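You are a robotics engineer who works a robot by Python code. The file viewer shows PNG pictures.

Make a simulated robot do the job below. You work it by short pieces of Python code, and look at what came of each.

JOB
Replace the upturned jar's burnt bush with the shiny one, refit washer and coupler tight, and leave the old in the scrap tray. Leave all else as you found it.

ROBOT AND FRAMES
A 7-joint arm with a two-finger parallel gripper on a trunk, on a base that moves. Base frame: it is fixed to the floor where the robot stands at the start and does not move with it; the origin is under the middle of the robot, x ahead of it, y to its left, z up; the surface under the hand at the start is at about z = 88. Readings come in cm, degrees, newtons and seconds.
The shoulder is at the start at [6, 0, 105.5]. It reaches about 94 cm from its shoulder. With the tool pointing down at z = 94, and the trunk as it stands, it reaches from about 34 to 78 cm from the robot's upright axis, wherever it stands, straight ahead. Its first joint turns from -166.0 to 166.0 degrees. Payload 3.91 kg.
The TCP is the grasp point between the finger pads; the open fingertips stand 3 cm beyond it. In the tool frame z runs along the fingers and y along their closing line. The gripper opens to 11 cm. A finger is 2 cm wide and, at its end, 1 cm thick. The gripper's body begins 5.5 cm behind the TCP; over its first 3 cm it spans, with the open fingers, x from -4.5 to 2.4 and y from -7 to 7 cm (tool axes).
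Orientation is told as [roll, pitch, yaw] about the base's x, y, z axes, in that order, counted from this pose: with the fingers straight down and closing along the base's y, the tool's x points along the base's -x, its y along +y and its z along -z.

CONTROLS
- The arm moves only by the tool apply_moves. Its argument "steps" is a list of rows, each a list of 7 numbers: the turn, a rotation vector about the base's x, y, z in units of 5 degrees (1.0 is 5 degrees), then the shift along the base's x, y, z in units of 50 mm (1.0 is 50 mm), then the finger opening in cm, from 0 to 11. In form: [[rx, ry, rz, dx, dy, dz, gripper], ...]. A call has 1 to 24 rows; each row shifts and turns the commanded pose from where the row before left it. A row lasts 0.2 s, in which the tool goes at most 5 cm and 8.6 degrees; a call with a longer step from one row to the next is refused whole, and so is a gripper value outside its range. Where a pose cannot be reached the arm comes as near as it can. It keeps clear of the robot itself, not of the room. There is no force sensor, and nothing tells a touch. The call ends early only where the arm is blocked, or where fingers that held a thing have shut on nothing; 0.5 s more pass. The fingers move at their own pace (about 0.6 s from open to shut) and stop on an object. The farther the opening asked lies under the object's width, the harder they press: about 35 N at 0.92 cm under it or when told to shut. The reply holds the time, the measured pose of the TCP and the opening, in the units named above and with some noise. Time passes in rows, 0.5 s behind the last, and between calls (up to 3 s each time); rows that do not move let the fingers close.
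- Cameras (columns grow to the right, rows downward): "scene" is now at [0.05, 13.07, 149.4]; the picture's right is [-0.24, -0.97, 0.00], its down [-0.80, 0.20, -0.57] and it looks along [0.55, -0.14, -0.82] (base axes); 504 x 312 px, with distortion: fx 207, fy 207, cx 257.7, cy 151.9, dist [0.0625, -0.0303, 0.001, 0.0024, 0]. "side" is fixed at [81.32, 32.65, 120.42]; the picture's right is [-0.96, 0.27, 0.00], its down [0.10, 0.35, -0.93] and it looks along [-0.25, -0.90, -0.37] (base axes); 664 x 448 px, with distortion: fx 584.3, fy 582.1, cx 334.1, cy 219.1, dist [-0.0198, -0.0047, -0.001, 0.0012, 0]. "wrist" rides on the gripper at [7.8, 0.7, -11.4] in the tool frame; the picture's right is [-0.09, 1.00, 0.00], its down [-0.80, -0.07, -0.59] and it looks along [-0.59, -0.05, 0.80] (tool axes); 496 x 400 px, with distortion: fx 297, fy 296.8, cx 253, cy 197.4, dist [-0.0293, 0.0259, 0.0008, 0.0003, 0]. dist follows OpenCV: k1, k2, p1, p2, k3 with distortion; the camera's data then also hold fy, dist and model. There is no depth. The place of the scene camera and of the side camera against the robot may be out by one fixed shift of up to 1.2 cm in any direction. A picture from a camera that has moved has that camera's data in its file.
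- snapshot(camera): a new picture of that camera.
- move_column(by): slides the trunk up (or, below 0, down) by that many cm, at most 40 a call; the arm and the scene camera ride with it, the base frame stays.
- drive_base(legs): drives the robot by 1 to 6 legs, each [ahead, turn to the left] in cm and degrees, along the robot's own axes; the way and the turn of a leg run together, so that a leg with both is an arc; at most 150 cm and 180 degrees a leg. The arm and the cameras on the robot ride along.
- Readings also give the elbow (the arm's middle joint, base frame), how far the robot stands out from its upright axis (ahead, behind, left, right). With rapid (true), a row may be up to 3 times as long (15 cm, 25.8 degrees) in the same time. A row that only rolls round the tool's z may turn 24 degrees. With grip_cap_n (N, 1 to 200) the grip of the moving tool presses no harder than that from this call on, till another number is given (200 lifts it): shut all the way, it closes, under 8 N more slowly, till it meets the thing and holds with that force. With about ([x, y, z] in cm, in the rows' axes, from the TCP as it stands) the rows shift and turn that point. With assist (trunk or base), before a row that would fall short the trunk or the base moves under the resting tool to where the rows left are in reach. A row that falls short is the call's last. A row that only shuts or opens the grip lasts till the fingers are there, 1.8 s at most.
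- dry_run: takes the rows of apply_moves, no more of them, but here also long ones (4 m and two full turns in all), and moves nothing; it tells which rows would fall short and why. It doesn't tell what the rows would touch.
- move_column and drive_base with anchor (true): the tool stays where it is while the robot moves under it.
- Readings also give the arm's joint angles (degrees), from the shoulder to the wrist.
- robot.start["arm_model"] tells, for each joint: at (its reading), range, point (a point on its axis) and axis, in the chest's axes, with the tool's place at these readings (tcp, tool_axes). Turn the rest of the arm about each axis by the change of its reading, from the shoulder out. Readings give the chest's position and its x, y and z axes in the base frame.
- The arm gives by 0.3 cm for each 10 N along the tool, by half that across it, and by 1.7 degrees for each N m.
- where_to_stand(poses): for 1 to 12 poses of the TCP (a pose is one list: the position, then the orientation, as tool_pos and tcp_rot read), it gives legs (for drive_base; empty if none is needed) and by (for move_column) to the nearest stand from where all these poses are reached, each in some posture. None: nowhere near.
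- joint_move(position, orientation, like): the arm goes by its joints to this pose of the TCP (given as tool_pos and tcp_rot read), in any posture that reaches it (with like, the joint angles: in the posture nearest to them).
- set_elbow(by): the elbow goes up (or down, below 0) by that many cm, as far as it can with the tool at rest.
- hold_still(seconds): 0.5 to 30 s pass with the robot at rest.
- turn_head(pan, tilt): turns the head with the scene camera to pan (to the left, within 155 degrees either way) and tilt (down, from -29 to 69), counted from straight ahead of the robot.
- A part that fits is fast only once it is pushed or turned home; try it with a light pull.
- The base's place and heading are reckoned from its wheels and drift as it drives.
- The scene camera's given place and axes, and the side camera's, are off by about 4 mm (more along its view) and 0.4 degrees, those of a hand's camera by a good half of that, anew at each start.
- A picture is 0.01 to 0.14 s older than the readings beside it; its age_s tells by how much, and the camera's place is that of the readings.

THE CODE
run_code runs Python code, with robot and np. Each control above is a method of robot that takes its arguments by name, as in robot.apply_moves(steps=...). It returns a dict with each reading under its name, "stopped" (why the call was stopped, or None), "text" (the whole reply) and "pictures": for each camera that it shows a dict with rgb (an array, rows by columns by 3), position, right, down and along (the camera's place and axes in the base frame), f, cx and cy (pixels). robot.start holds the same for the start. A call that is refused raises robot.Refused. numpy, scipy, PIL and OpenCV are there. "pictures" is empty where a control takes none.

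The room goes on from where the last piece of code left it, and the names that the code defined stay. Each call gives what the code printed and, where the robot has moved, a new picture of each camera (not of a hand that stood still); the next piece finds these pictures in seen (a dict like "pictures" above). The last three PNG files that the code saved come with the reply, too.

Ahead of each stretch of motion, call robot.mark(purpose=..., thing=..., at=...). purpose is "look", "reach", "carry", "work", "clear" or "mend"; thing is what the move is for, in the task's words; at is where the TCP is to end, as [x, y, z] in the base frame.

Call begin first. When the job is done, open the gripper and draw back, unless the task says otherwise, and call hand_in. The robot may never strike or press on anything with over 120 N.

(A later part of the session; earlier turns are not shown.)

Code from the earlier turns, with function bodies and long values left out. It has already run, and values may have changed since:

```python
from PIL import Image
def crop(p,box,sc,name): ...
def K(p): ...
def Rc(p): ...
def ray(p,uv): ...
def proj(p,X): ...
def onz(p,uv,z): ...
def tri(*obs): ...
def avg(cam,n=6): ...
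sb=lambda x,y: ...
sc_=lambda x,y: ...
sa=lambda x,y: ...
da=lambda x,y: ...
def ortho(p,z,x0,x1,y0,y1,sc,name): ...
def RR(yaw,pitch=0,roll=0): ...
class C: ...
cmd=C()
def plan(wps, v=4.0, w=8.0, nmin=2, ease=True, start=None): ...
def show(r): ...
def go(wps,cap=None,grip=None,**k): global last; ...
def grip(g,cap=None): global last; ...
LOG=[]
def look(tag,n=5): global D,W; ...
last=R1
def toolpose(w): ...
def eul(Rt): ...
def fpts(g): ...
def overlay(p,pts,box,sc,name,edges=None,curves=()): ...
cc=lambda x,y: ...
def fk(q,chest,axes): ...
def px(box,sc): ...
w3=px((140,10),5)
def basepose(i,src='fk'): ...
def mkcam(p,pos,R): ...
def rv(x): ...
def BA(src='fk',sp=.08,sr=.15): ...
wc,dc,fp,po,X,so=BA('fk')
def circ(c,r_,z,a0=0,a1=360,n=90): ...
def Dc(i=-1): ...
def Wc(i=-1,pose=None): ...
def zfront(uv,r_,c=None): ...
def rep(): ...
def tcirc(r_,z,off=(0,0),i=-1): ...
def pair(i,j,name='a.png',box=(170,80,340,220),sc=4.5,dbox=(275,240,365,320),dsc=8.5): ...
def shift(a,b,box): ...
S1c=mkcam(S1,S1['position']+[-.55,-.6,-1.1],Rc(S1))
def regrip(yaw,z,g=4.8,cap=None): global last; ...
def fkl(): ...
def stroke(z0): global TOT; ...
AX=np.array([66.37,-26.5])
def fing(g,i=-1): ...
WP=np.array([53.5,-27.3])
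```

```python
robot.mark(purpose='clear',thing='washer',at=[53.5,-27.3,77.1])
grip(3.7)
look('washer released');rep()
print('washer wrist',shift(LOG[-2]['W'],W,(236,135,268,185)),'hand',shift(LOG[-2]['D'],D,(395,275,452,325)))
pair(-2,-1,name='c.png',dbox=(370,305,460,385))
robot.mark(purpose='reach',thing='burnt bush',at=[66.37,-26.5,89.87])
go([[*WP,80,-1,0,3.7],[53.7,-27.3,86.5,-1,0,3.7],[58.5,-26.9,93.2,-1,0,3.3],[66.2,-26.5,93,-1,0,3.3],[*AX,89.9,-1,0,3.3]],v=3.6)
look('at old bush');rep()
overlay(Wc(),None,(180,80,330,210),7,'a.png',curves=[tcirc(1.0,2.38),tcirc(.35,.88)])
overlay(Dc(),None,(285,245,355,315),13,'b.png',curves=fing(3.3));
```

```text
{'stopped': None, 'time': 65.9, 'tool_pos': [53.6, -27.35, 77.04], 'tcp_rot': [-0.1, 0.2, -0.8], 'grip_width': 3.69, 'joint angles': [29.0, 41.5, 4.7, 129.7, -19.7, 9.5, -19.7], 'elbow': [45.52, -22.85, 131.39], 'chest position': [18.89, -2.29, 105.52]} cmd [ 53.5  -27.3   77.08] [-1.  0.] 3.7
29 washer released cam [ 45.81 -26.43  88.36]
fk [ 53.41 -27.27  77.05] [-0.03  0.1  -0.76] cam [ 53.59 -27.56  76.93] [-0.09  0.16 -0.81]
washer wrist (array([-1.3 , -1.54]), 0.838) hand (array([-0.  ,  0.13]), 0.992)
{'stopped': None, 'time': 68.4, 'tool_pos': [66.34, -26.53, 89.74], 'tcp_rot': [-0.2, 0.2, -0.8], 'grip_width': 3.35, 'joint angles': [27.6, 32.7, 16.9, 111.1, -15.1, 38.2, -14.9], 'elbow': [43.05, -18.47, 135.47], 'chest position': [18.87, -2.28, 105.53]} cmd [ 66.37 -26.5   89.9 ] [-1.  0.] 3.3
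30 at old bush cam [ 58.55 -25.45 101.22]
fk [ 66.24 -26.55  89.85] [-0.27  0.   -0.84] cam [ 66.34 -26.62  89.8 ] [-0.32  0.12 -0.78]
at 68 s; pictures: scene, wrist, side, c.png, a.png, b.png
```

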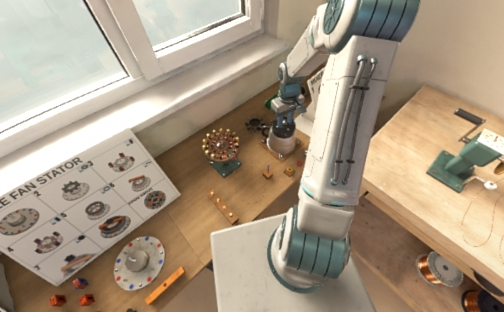

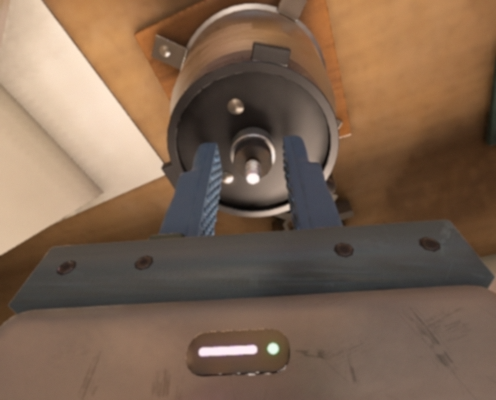

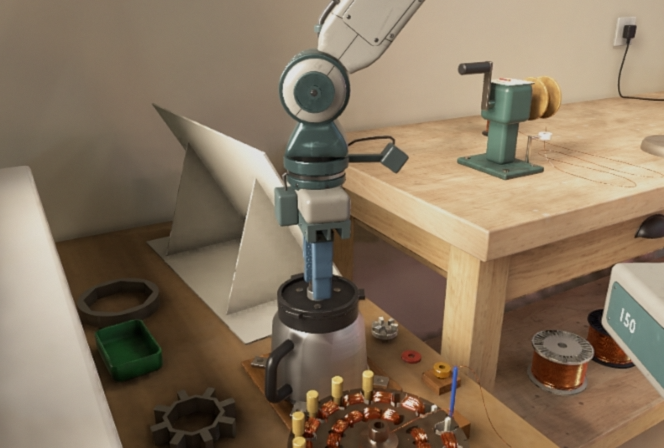

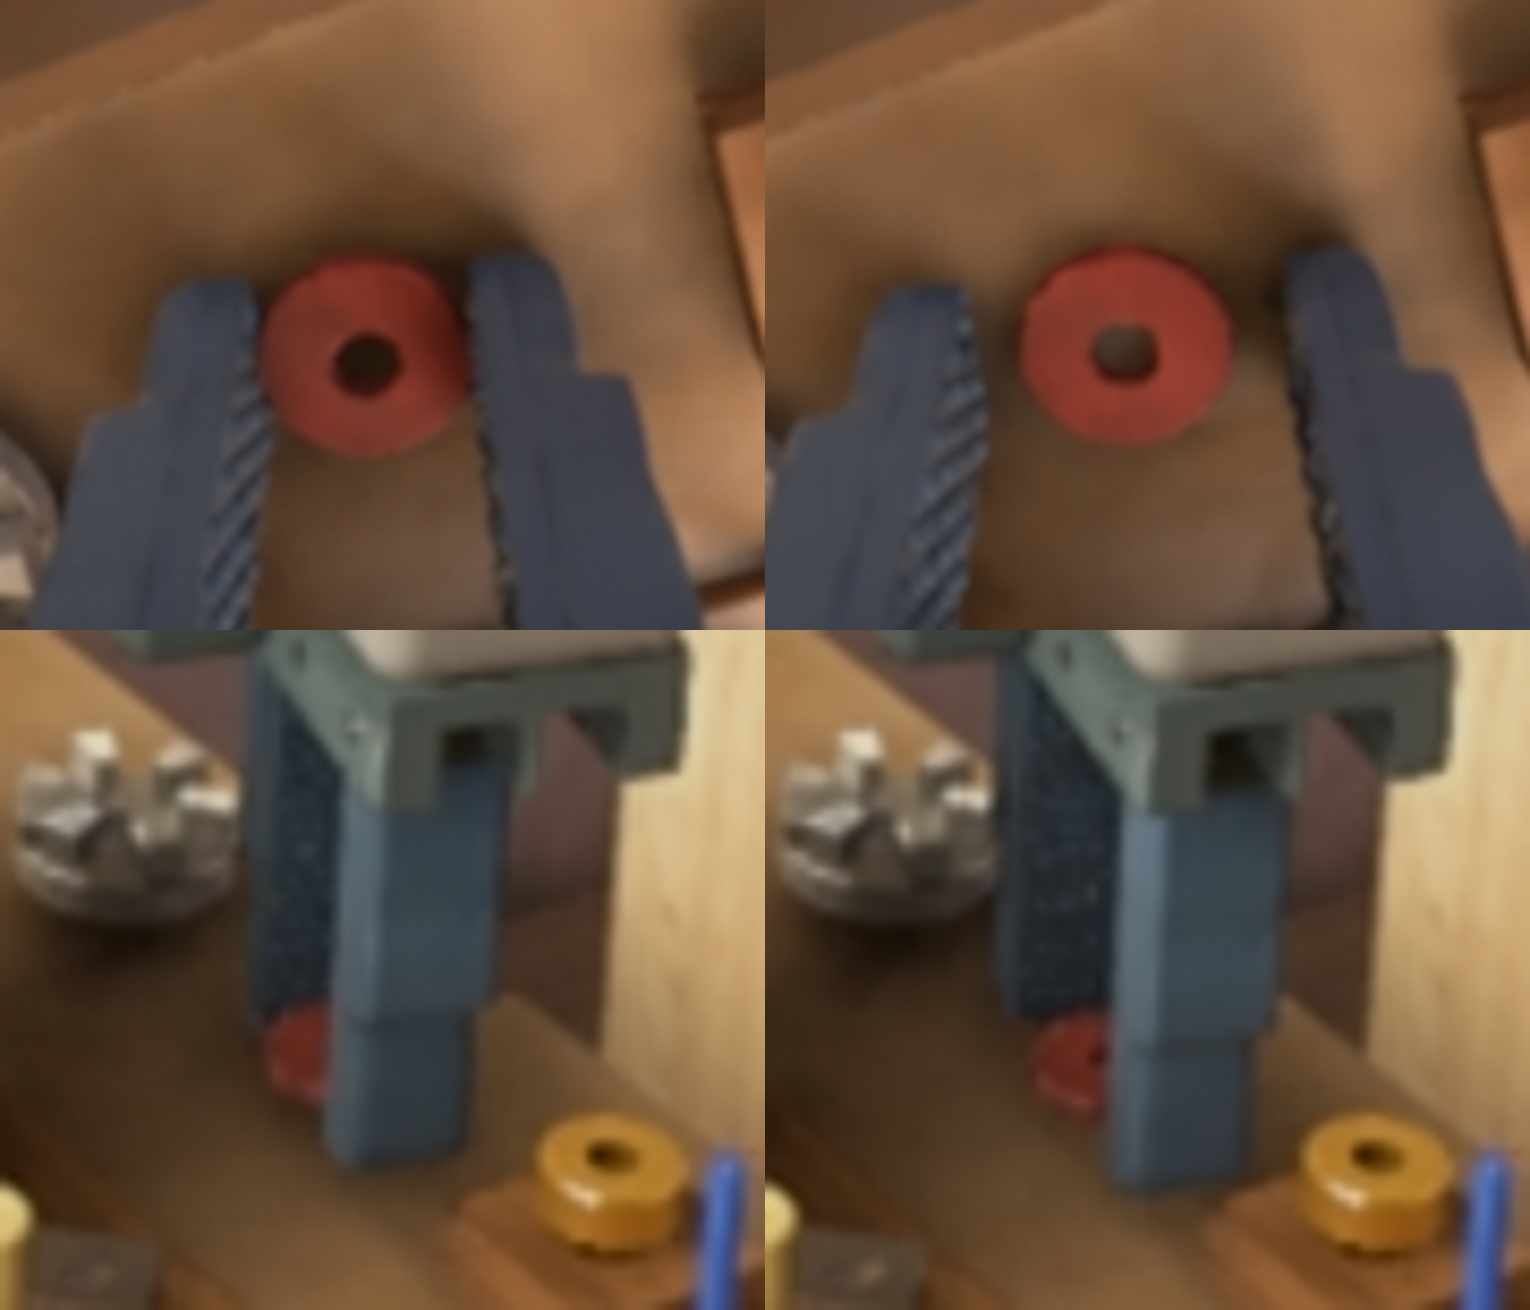

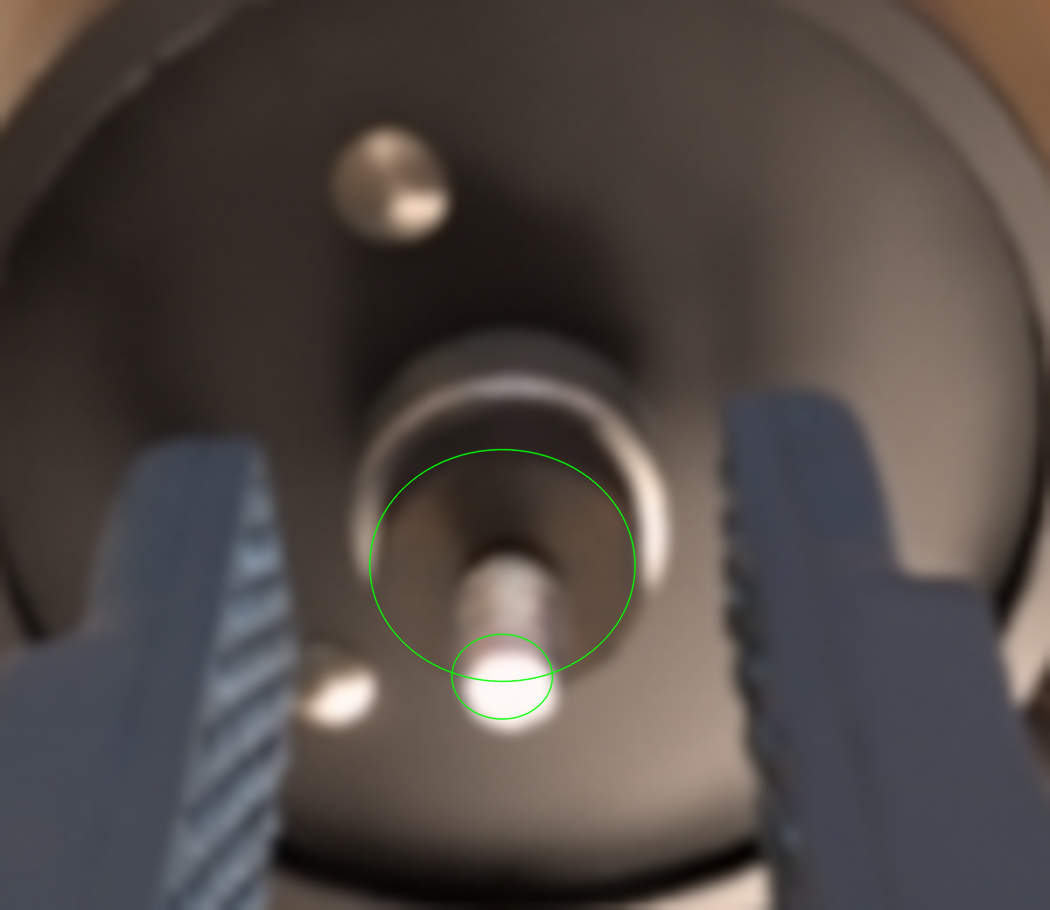

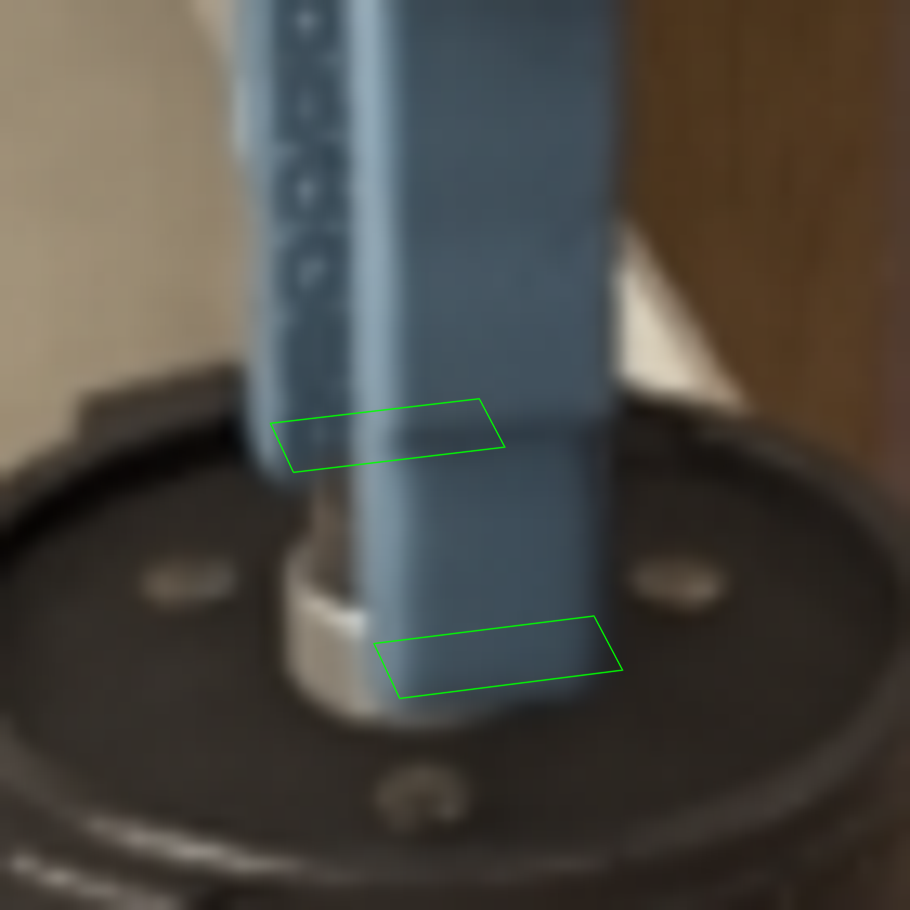

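```python
robot.mark(purpose='work',thing='burnt bush',at=[66.37,-26.47,94.5])
go([[66.37,-26.46,90.1,-1,0,3.3]],nmin=1)
grip(0,cap=200)
look('old bush gripped');rep()
overlay(Wc(),None,(180,80,330,210),7,'a.png',curves=[tcirc(1.0,2.45),tcirc(.35,.95)])
overlay(Dc(),None,(285,245,355,315),13,'b.png',curves=fing(2));
```

```text
{'stopped': None, 'time': 68.8, 'tool_pos': [66.5, -26.33, 90.01], 'tcp_rot': [-0.2, 0.1, -0.8], 'grip_width': 3.35, 'joint angles': [27.5, 32.6, 17.0, 110.9, -15.0, 38.5, -14.9], 'elbow': [43.02, -18.88, 135.55], 'chest position': [18.89, -2.28, 105.52]} cmd [ 66.37 -26.46  90.1 ] [-1.  0.] 3.3
{'stopped': None, 'time': 69.4, 'tool_pos': [66.51, -26.33, 89.99], 'tcp_rot': [-0.2, 0.1, -0.8], 'grip_width': 1.96, 'joint angles': [27.5, 32.6, 17.0, 110.9, -15.0, 38.5, -14.9], 'elbow': [43.02, -18.66, 135.53], 'chest position': [18.89, -2.29, 105.52]} cmd [ 66.37 -26.46  90.1 ] [-1.  0.] 0
31 old bush gripped cam [ 58.91 -25.38 101.22]
fk [ 66.4  -26.46  90.01] [-0.24  0.   -0.77] cam [ 66.71 -26.53  89.8 ] [-0.26  0.07 -0.7 ]
at 69 s; pictures: scene, wrist, side, a.png, b.png
```

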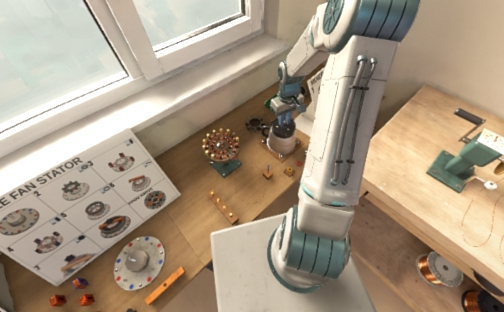

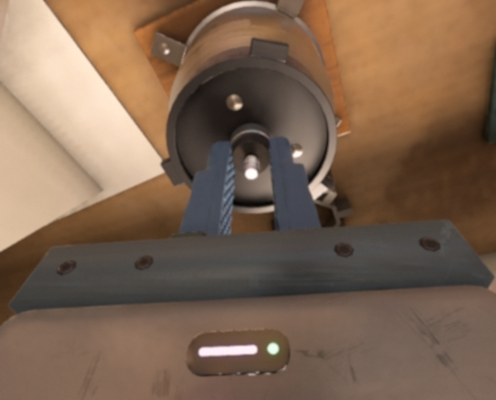

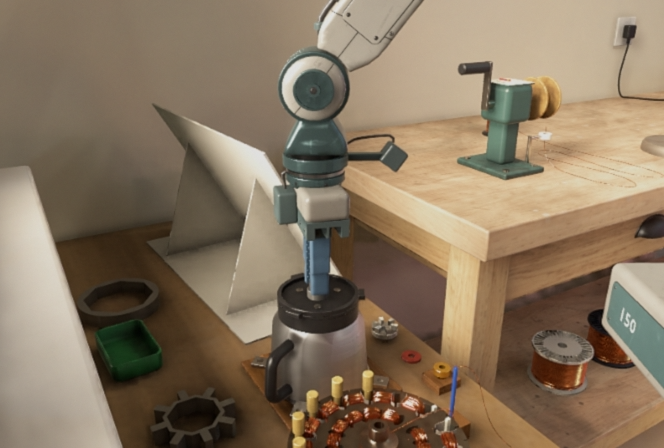

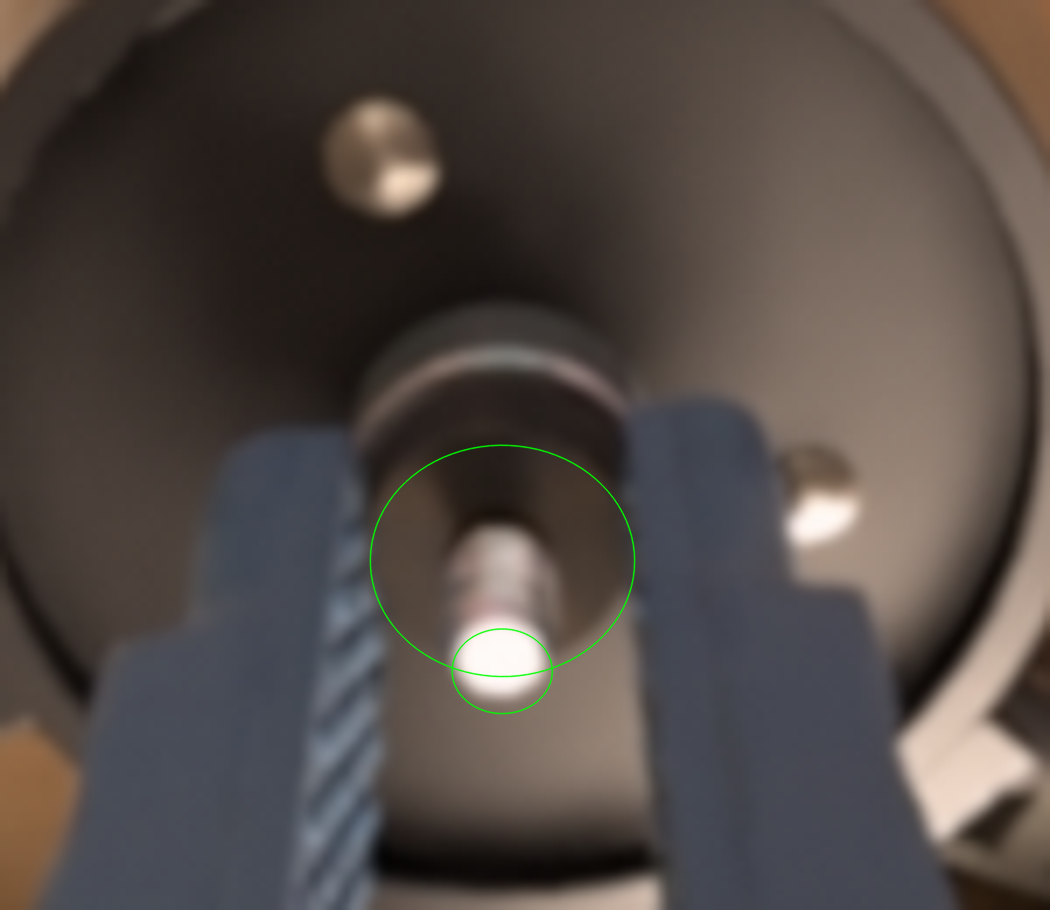

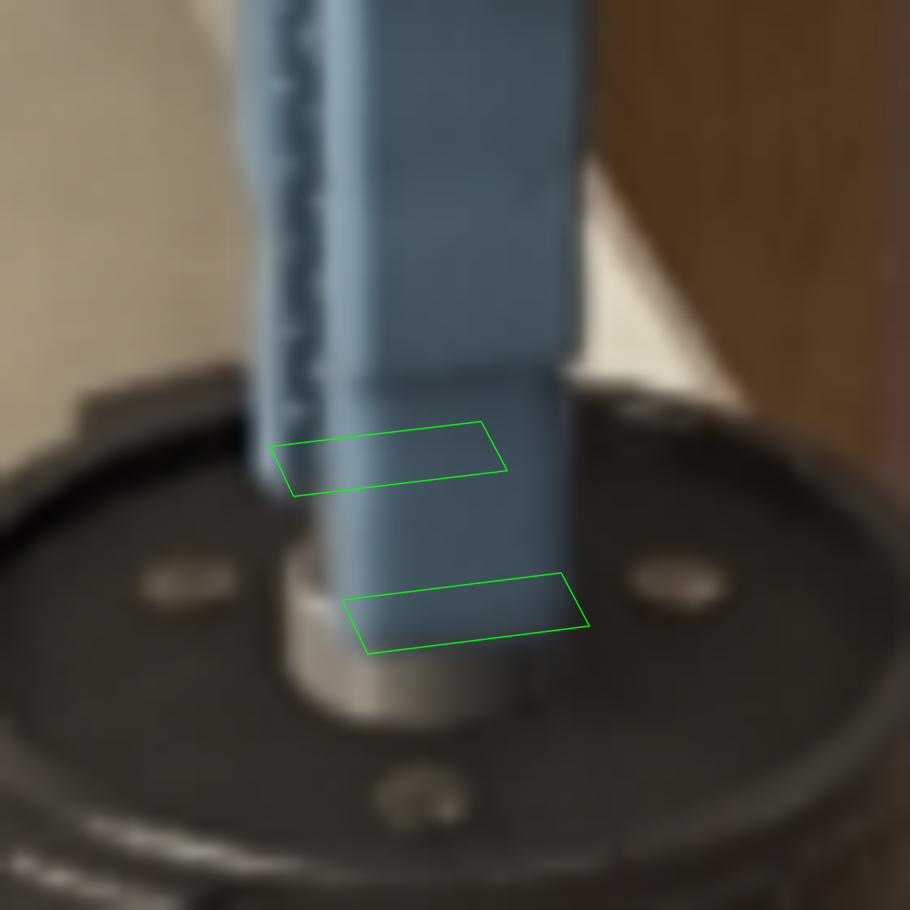

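```python
go([[66.37,-26.46,91.3,-1,0,0]],v=.35)
look('old bush pulled');rep()
pair(-2,-1)
```

```text
{'stopped': None, 'time': 70.6, 'tool_pos': [66.48, -26.58, 91.24], 'tcp_rot': [0.0, -0.1, -0.7], 'grip_width': 1.96, 'joint angles': [28.0, 31.3, 17.6, 110.6, -14.2, 40.2, -15.6], 'elbow': [42.5, -18.33, 136.08], 'chest position': [18.89, -2.29, 105.52]} cmd [ 66.37 -26.46  91.3 ] [-1.  0.] 0.0
32 old bush pulled cam [ 58.69 -25.53 102.63]
fk [ 66.38 -26.41  91.25] [-0.06  0.05 -0.73] cam [ 66.5  -26.66  91.22] [-0.15  0.04 -0.77]
at 71 s; pictures: scene, wrist, side, a.png
```

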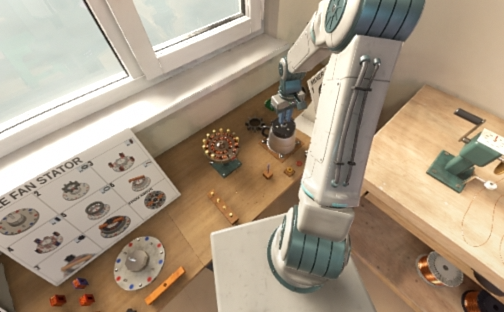

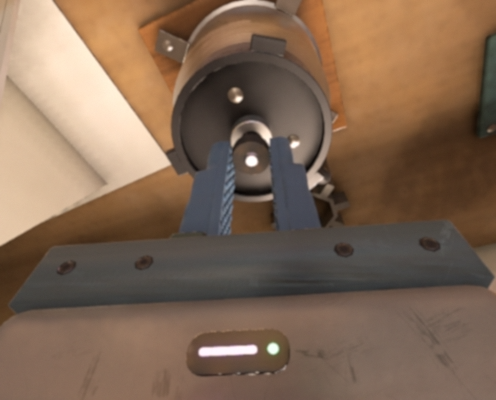

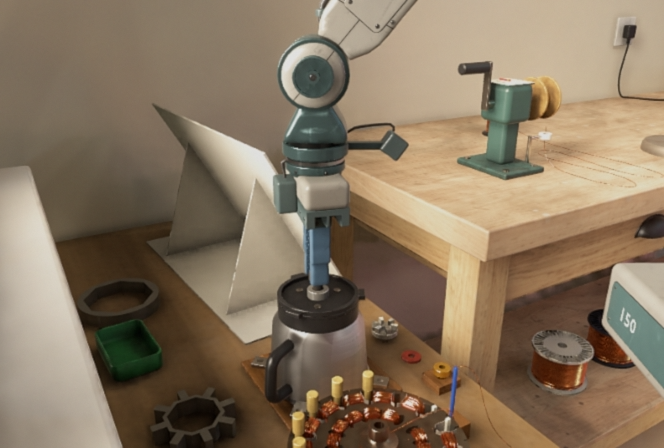

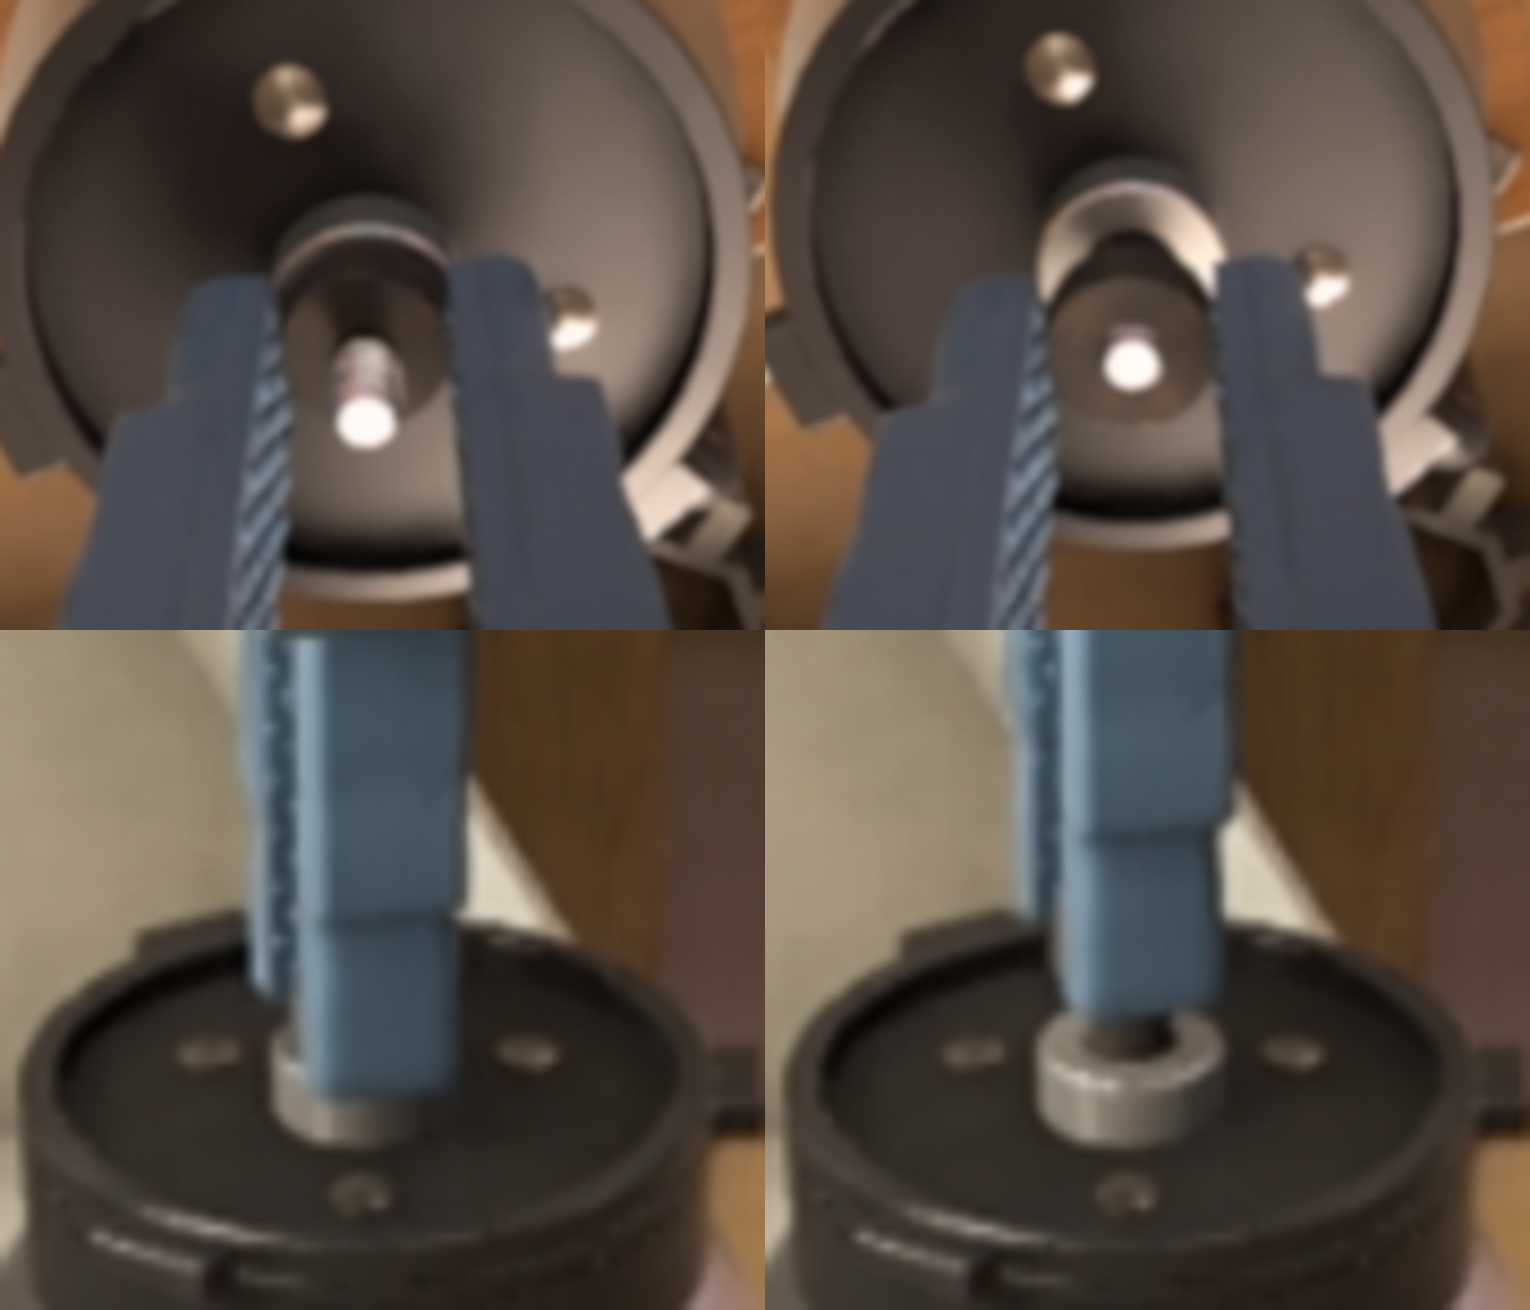

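```python
go([[66.37,-26.46,95.2,-1,0,0]],v=1.3)
look('old bush out');rep()
overlay(Dc(),None,(285,225,355,310),12,'b.png',curves=[tcirc(.6,4.6,(.12,0))]);
a=ortho(Wc(1),76.5,82,96,-44,-28,40,None);b=ortho(Dc(1),76.5,82,96,-44,-28,40,None);c=ortho(Wc(7),76.5,82,96,-44,-28,40,None)
Image.fromarray(np.hstack([a,b,c])).save('a.png')
print('sill',tri((S1c,sa(868,130)),(dc,da(58,335))),[onz(dc,da(*q),98) for q in [(58,335),(130,550),(243,895)]])
print(last['text'])
```

```text
{'stopped': None, 'time': 71.9, 'tool_pos': [66.53, -26.52, 95.06], 'tcp_rot': [-0.2, 0.0, -0.8], 'grip_width': 1.96, 'joint angles': [29.1, 27.3, 18.8, 109.2, -12.1, 45.4, -17.3], 'elbow': [40.58, -16.96, 137.82], 'chest position': [18.89, -2.29, 105.52]} cmd [ 66.37 -26.46  95.2 ] [-1.  0.] 0.0
33 old bush out cam [ 58.71 -25.57 106.54]
fk [ 66.35 -26.47  95.21] [-0.08  0.04 -0.85] cam [ 66.51 -26.69  95.12] [-0.11  0.1  -0.72]
sill (array([ 99.62, -48.64,  97.61]), [0.11, 0.11]) [array([ 99.42, -47.55,  98.  ]), array([ 90.53, -13.78,  98.  ]), array([85.06,  7.43, 98.  ])]
time: 71.9
tool_pos: [66.53, -26.52, 95.06]
tcp_rot: [-0.2, 0.0, -0.8]
grip_width: 1.96
joint angles: [29.1, 27.3, 18.8, 109.2, -12.1, 45.4, -17.3]
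elbow: [40.58, -16.96, 137.82]
joints allow a turn about the tool's z of: [250.0, -200.0]
trunk travel left (down, up): [-50.0, 11.0]
robot x, y, heading: [19.24, -2.43, -14.4]
stands out: [56.9, 25.2, 25.8, 25.8]
chest position: [18.89, -2.29, 105.52]
chest axes: [[0.9684, -0.2493, 0.0], [0.2493, 0.9684, 0.0], [0.0, 0.0, 1.0]]
head pan, tilt: [-14.1, 55.3]
at 72 s; pictures: scene, wrist, side, b.png, a.png
```

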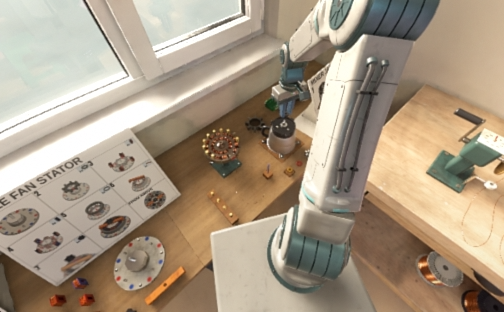

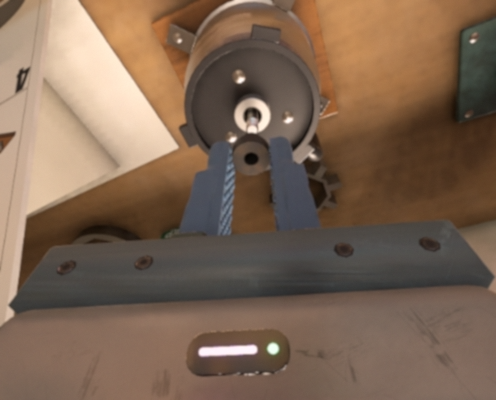

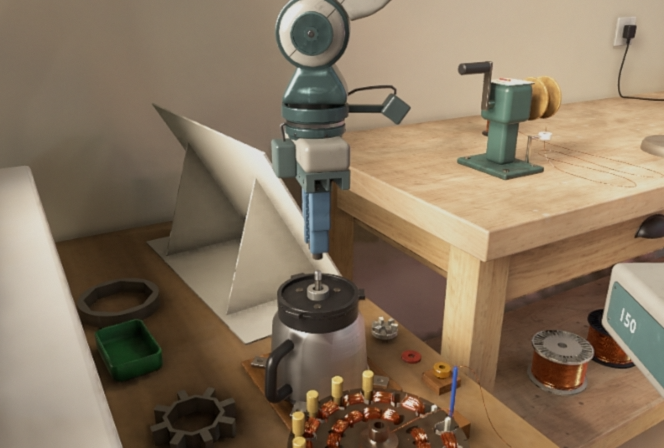

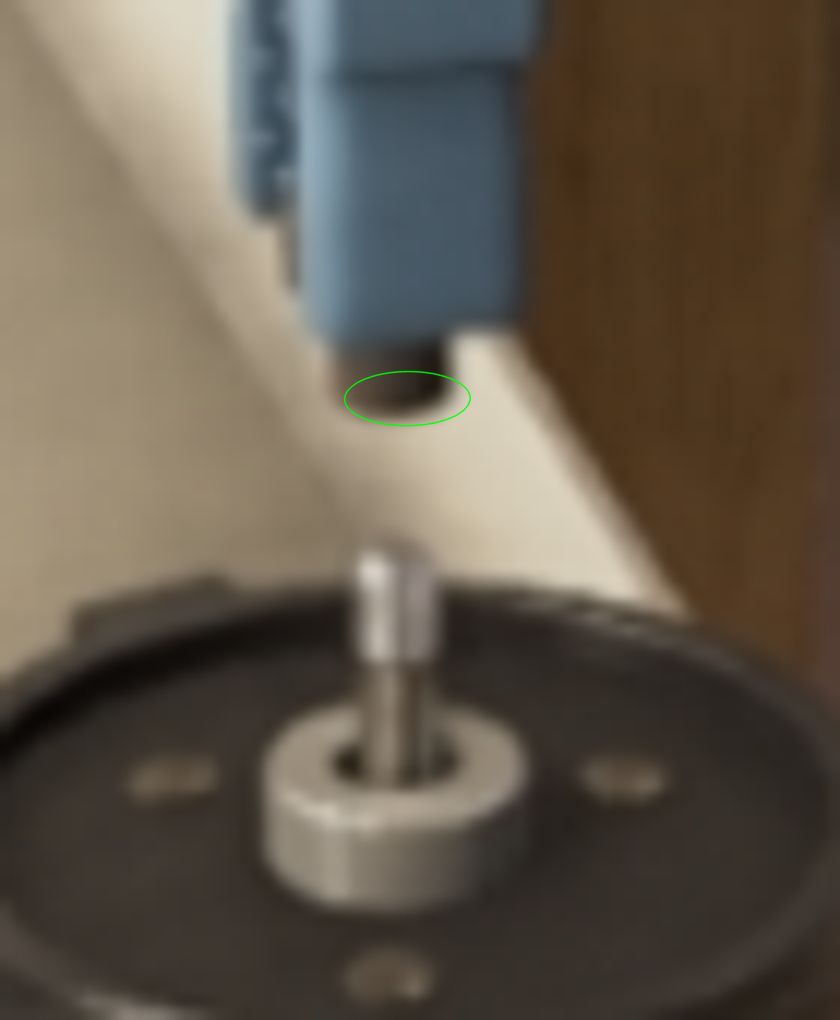

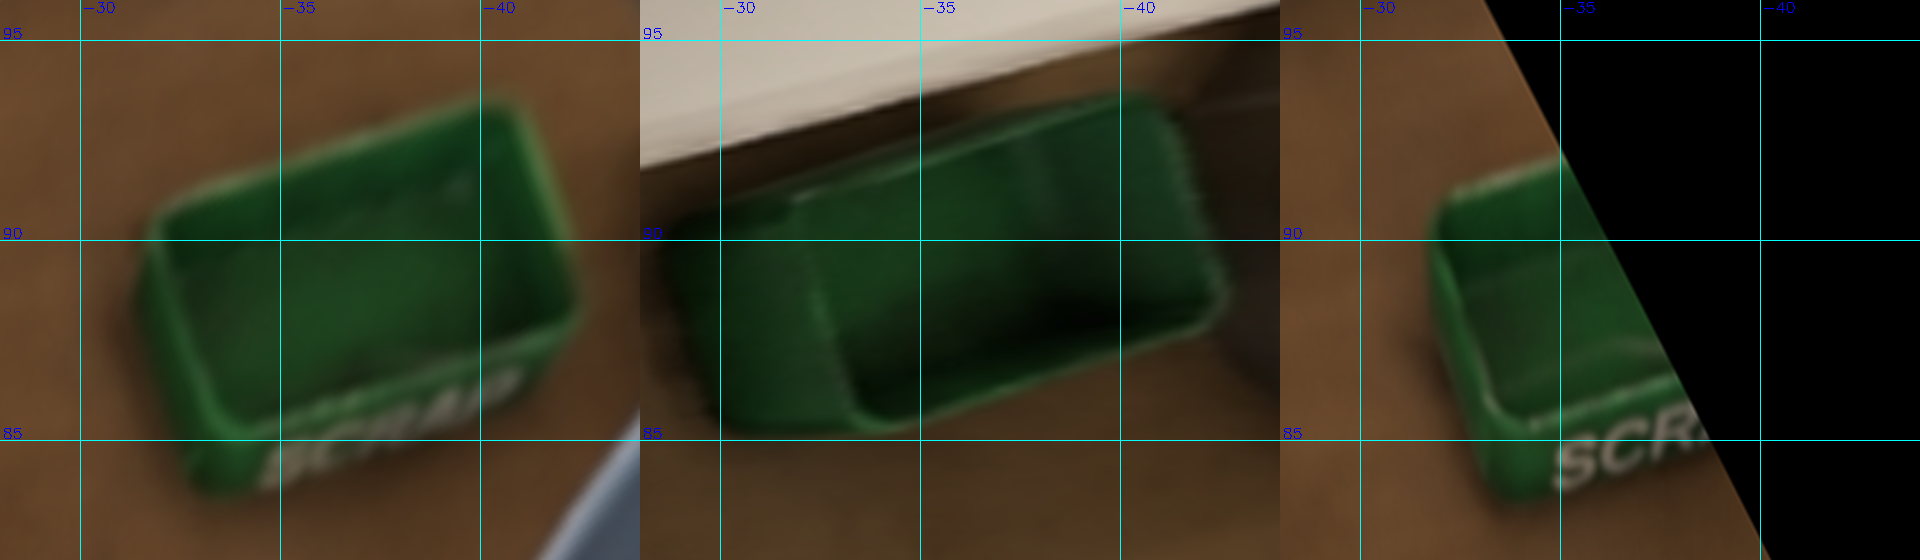

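```python
robot.mark(purpose='carry',thing='burnt bush',at=[88.4,-36.1,78.9])
wps=[[78,-27.2,94.6,-7,-4,0],[87.3,-34.6,88,-12,-10,0],[88.4,-36.1,78.9,-12,-10,0]]
rows,Q=plan(wps,v=3.6);t=robot.dry_run(steps=rows)['text'];print(t);print(Q)
assert 'every row' in t
go(wps[:2]+[[88.2,-35.8,85,-12,-10,0]],v=3.6)
look('over tray');rep()
_,_,J=fk(last['joint angles'],last['chest position'],last['chest axes']);print(J)
def segd(a,b,c):
    t=np.clip(np.dot(c-a,b-a)/np.dot(b-a,b-a),0,1);return np.linalg.norm(a+t*(b-a)-c)
CC=np.array([70.4,-36.8,100.6]);print(segd(J[4],J[5],CC),segd(J[4]-[0,0,5],J[5]-[0,0,6],CC))
```

```text
every row is in reach
[[ 66.37 -26.46  95.2   -1.     0.     0.  ]
 [ 68.02 -26.47  95.19  -1.84  -0.44   0.  ]
 [ 71.32 -26.59  95.1   -3.53  -1.43   0.  ]
 [ 74.61 -26.82  94.91  -5.23  -2.57   0.  ]
 [ 77.87 -27.18  94.61  -6.93  -3.94   0.  ]
 [ 80.82 -28.37  93.85  -8.57  -5.63   0.  ]
 [ 83.23 -30.24  92.59  -9.96  -7.31   0.  ]
 [ 85.28 -32.27  90.99 -11.12  -8.8    0.  ]
 [ 86.94 -34.16  88.88 -11.92  -9.89   0.  ]
 [ 87.79 -35.23  85.89 -12.   -10.     0.  ]
 [ 88.23 -35.84  82.68 -12.   -10.     0.  ]
 [ 88.38 -36.06  80.22 -12.   -10.     0.  ]
 [ 88.4  -36.1   78.9  -12.   -10.     0.  ]]
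{'stopped': None, 'time': 75.0, 'tool_pos': [88.14, -35.68, 85.04], 'tcp_rot': [0.2, -10.2, -11.7], 'grip_width': 1.96, 'joint angles': [19.5, 63.2, 13.9, 58.0, -12.2, 50.4, -10.0], 'elbow': [54.85, -23.04, 119.53], 'chest position': [18.89, -2.28, 105.52]} cmd [ 88.2 -35.8  85. ] [-12. -10.] 0.0
34 over tray cam [ 79.01 -32.92  94.91]
fk [ 88.09 -35.65  85.03] [  0.08 -10.02 -11.57] cam [ 88.29 -35.82  85.01] [  0.07  -9.9  -11.53]
[[ 24.7   -3.78  89.53]
 [ 24.7   -3.78 105.53]
 [ 33.14  -9.45 110.67]
 [ 54.72 -22.88 119.4 ]
 [ 65.21 -27.77 117.02]
 [ 84.6  -34.96 105.22]
 [ 85.79 -35.2   98.33]]
12.260034654145931 8.635302636265992
at 75 s; pictures: scene, wrist, side
```

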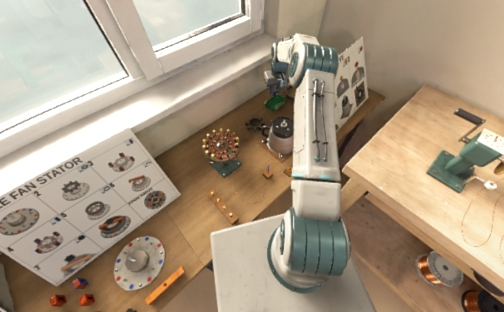

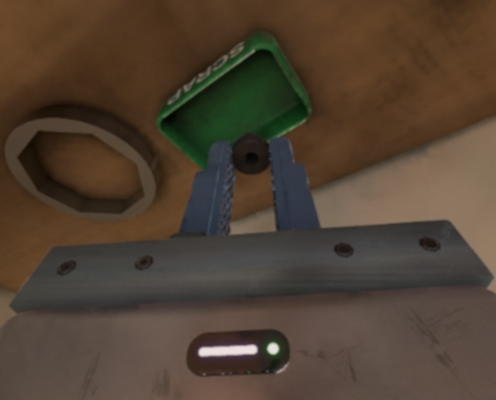

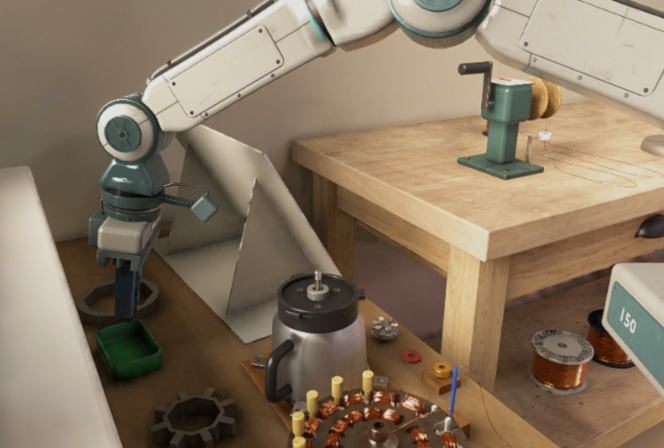

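```python
go([[88.4,-35.9,78.8,-12,-10,0]],v=2.2)
look('in tray');rep()
robot.mark(purpose='clear',thing='burnt bush',at=[88.4,-35.9,78.8])
grip(3.0)
look('old released');rep()
pair(-2,-1,box=(130,40,380,240),sc=3.06,dbox=(85,305,175,385))
```

```text
{'stopped': None, 'time': 76.0, 'tool_pos': [88.56, -35.88, 78.96], 'tcp_rot': [0.2, -10.2, -11.7], 'grip_width': 1.96, 'joint angles': [18.9, 69.6, 13.1, 55.1, -12.4, 46.7, -10.3], 'elbow': [56.14, -23.38, 115.24], 'chest position': [18.86, -2.27, 105.53]} cmd [ 88.4 -35.9  78.8] [-12. -10.] 0.0
35 in tray cam [ 79.2  -33.12  88.8 ]
fk [ 88.47 -35.85  79.01] [  0.13 -10.16 -11.64] cam [ 88.51 -36.04  78.93] [  0.03 -10.06 -11.57]
{'stopped': None, 'time': 76.7, 'tool_pos': [88.59, -35.89, 78.53], 'tcp_rot': [0.2, -10.2, -11.7], 'grip_width': 3.04, 'joint angles': [18.8, 69.8, 13.0, 55.1, -12.5, 46.5, -10.3], 'elbow': [56.1, -23.47, 114.94], 'chest position': [18.89, -2.29, 105.52]} cmd [ 88.4 -35.9  78.8] [-12. -10.] 3.0
36 old released cam [ 79.21 -33.07  88.49]
fk [ 88.48 -35.82  78.73] [  0.01 -10.11 -11.51] cam [ 88.51 -35.98  78.61] [  0.07 -10.   -11.57]
at 77 s; pictures: scene, wrist, side, a.png
```

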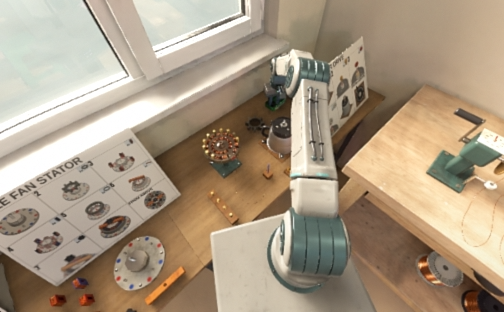

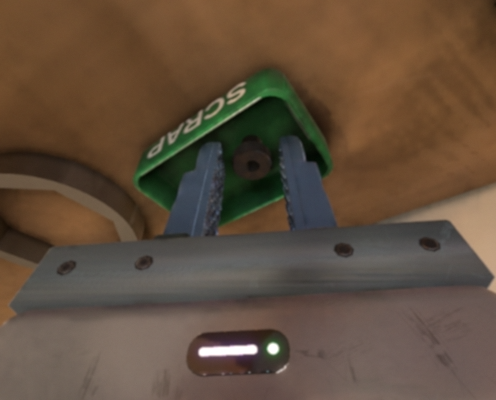

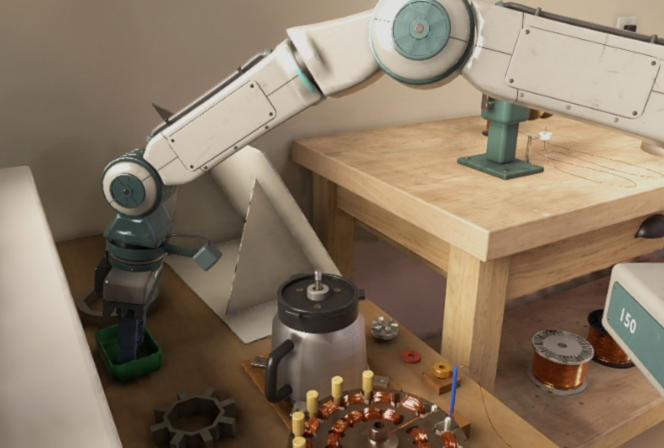

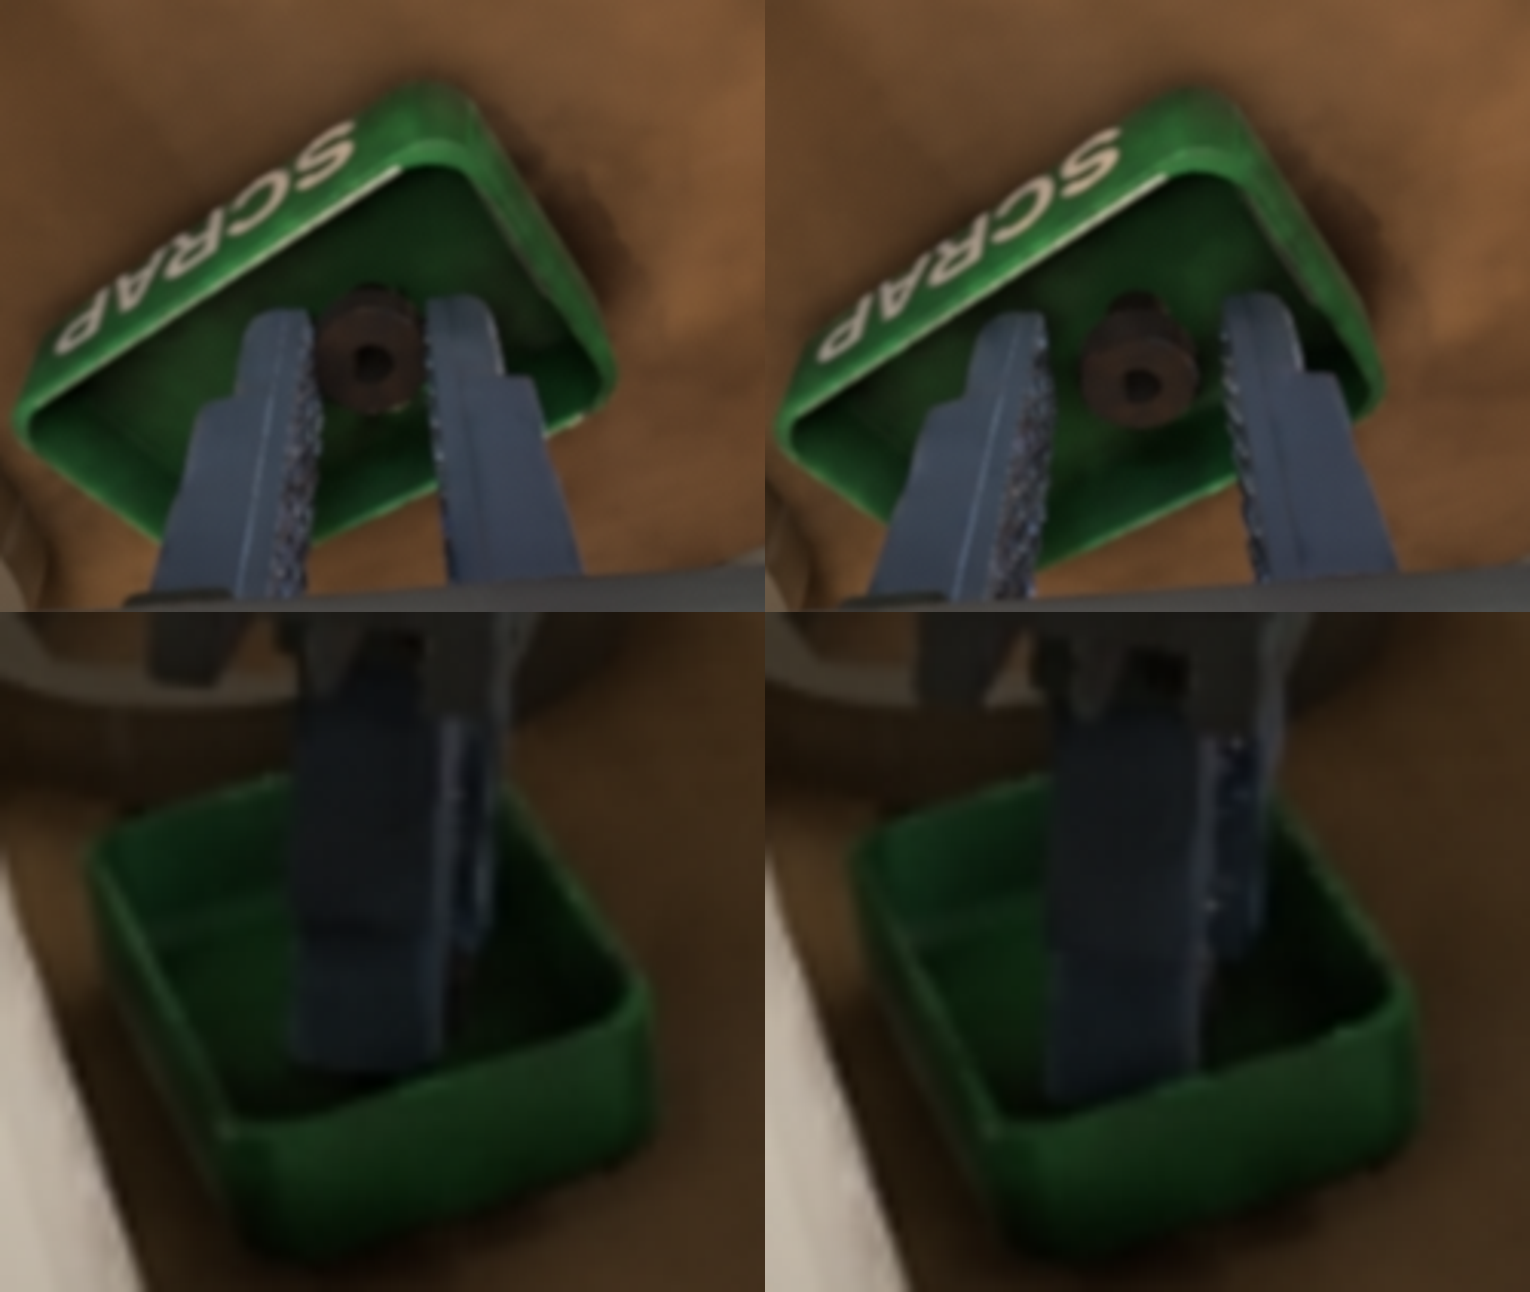

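```python
w28=px((130,60),4);w7=px((380,0),10);dd=px((412,352),16)
NB,e_=tri((Wc(28),w28(1003,328)),(Wc(7),w7(542,360)),(Wc(3),w3(27,668)),(dc,dd(478,237)));print(NB,e_)
print(tri((Wc(28),w28(1003,328)),(dc,dd(478,237))))
print('needle',tri((Wc(3),(48,97)),(Wc(7),(469,171)),(dc,dd(700,228))))
overlay(Wc(28),None,(320,70,420,175),9,'c.png',curves=[circ(NB,1.0,NB[2]),circ(NB,1.0,NB[2]-.8,130,310),circ(NB,.37,NB[2])])
robot.mark(purpose='reach',thing='shiny bush',at=[float(NB[0]),float(NB[1]),78.75])
wps=[[88.0,-35.7,83,-12,-10,3.0],[86.8,-34.2,88,-12,-10,3.0],[78,-26.5,94.6,-7,-4,3.0],[62,-23,94.6,0,0,3.4],[53,-21.6,88.5,5,0,3.4],[NB[0],NB[1],81.5,5,0,3.4]]
rows,Q=plan(wps,v=4.2);t=robot.dry_run(steps=rows)['text'];print(t);print(Q)
assert 'every row' in t and np.linalg.norm(NB-[52.08,-21.47,76.34])<.3
go(wps,v=4.2)
look('above new');rep()
overlay(Wc(),None,(160,40,350,210),6,'a.png',curves=[circ(NB,1.0,NB[2]),tcirc(.2,81.5-NB[2])]);
```

```text
[ 52.11 -21.42  76.34] [0.07, 0.05, 0.03, 0.04]
(array([ 52.08, -21.4 ,  76.38]), [0.04, 0.04])
needle (array([ 55.05, -13.01,  82.9 ]), [0.07, 0.05, 0.02])
every row is in reach
[[ 88.4  -35.9   78.8  -12.   -10.     3.  ]
 [ 88.26 -35.85  80.79 -12.   -10.     3.  ]
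 [ 87.72 -35.41  84.71 -12.   -10.     3.  ]
 [ 86.66 -34.04  88.28 -11.99  -9.99   3.  ]
 [ 84.73 -31.87  90.99 -11.13  -8.81   3.  ]
 [ 82.32 -29.47  93.06  -9.61  -6.83   3.  ]
 [ 79.36 -27.2   94.43  -7.75  -4.69   3.  ]
 [ 75.69 -25.71  94.6   -5.9   -3.11   3.03]
 [ 71.82 -24.75  94.6   -4.25  -1.81   3.14]
 [ 67.9  -24.    94.6   -2.64  -0.77   3.28]
 [ 63.97 -23.34  94.6   -0.94  -0.11   3.38]
 [ 60.07 -22.68  94.28   1.04   0.     3.4 ]
 [ 56.54 -22.14  92.53   3.12   0.     3.4 ]
 [ 53.67 -21.71  89.82   4.76   0.     3.4 ]
 [ 52.47 -21.49  86.07   5.     0.     3.4 ]
 [ 52.15 -21.43  83.09   5.     0.     3.4 ]
 [ 52.11 -21.42  81.5    5.     0.     3.4 ]]
{'stopped': None, 'time': 80.5, 'tool_pos': [52.23, -21.38, 81.33], 'tcp_rot': [-0.2, -0.2, 5.1], 'grip_width': 3.33, 'joint angles': [24.3, 31.8, 6.7, 139.1, -21.0, 9.7, -17.3], 'elbow': [43.03, -17.99, 135.7], 'chest position': [18.9, -2.29, 105.5]} cmd [ 52.11 -21.42  81.5 ] [5. 0.] 3.4
37 above new cam [ 44.41 -21.2   92.86]
fk [ 52.15 -21.35  81.45] [-0.09 -0.19  4.98] cam [ 52.33 -21.53  81.47] [-0.19 -0.13  5.11]
at 81 s; pictures: scene, wrist, side, c.png, a.png
```

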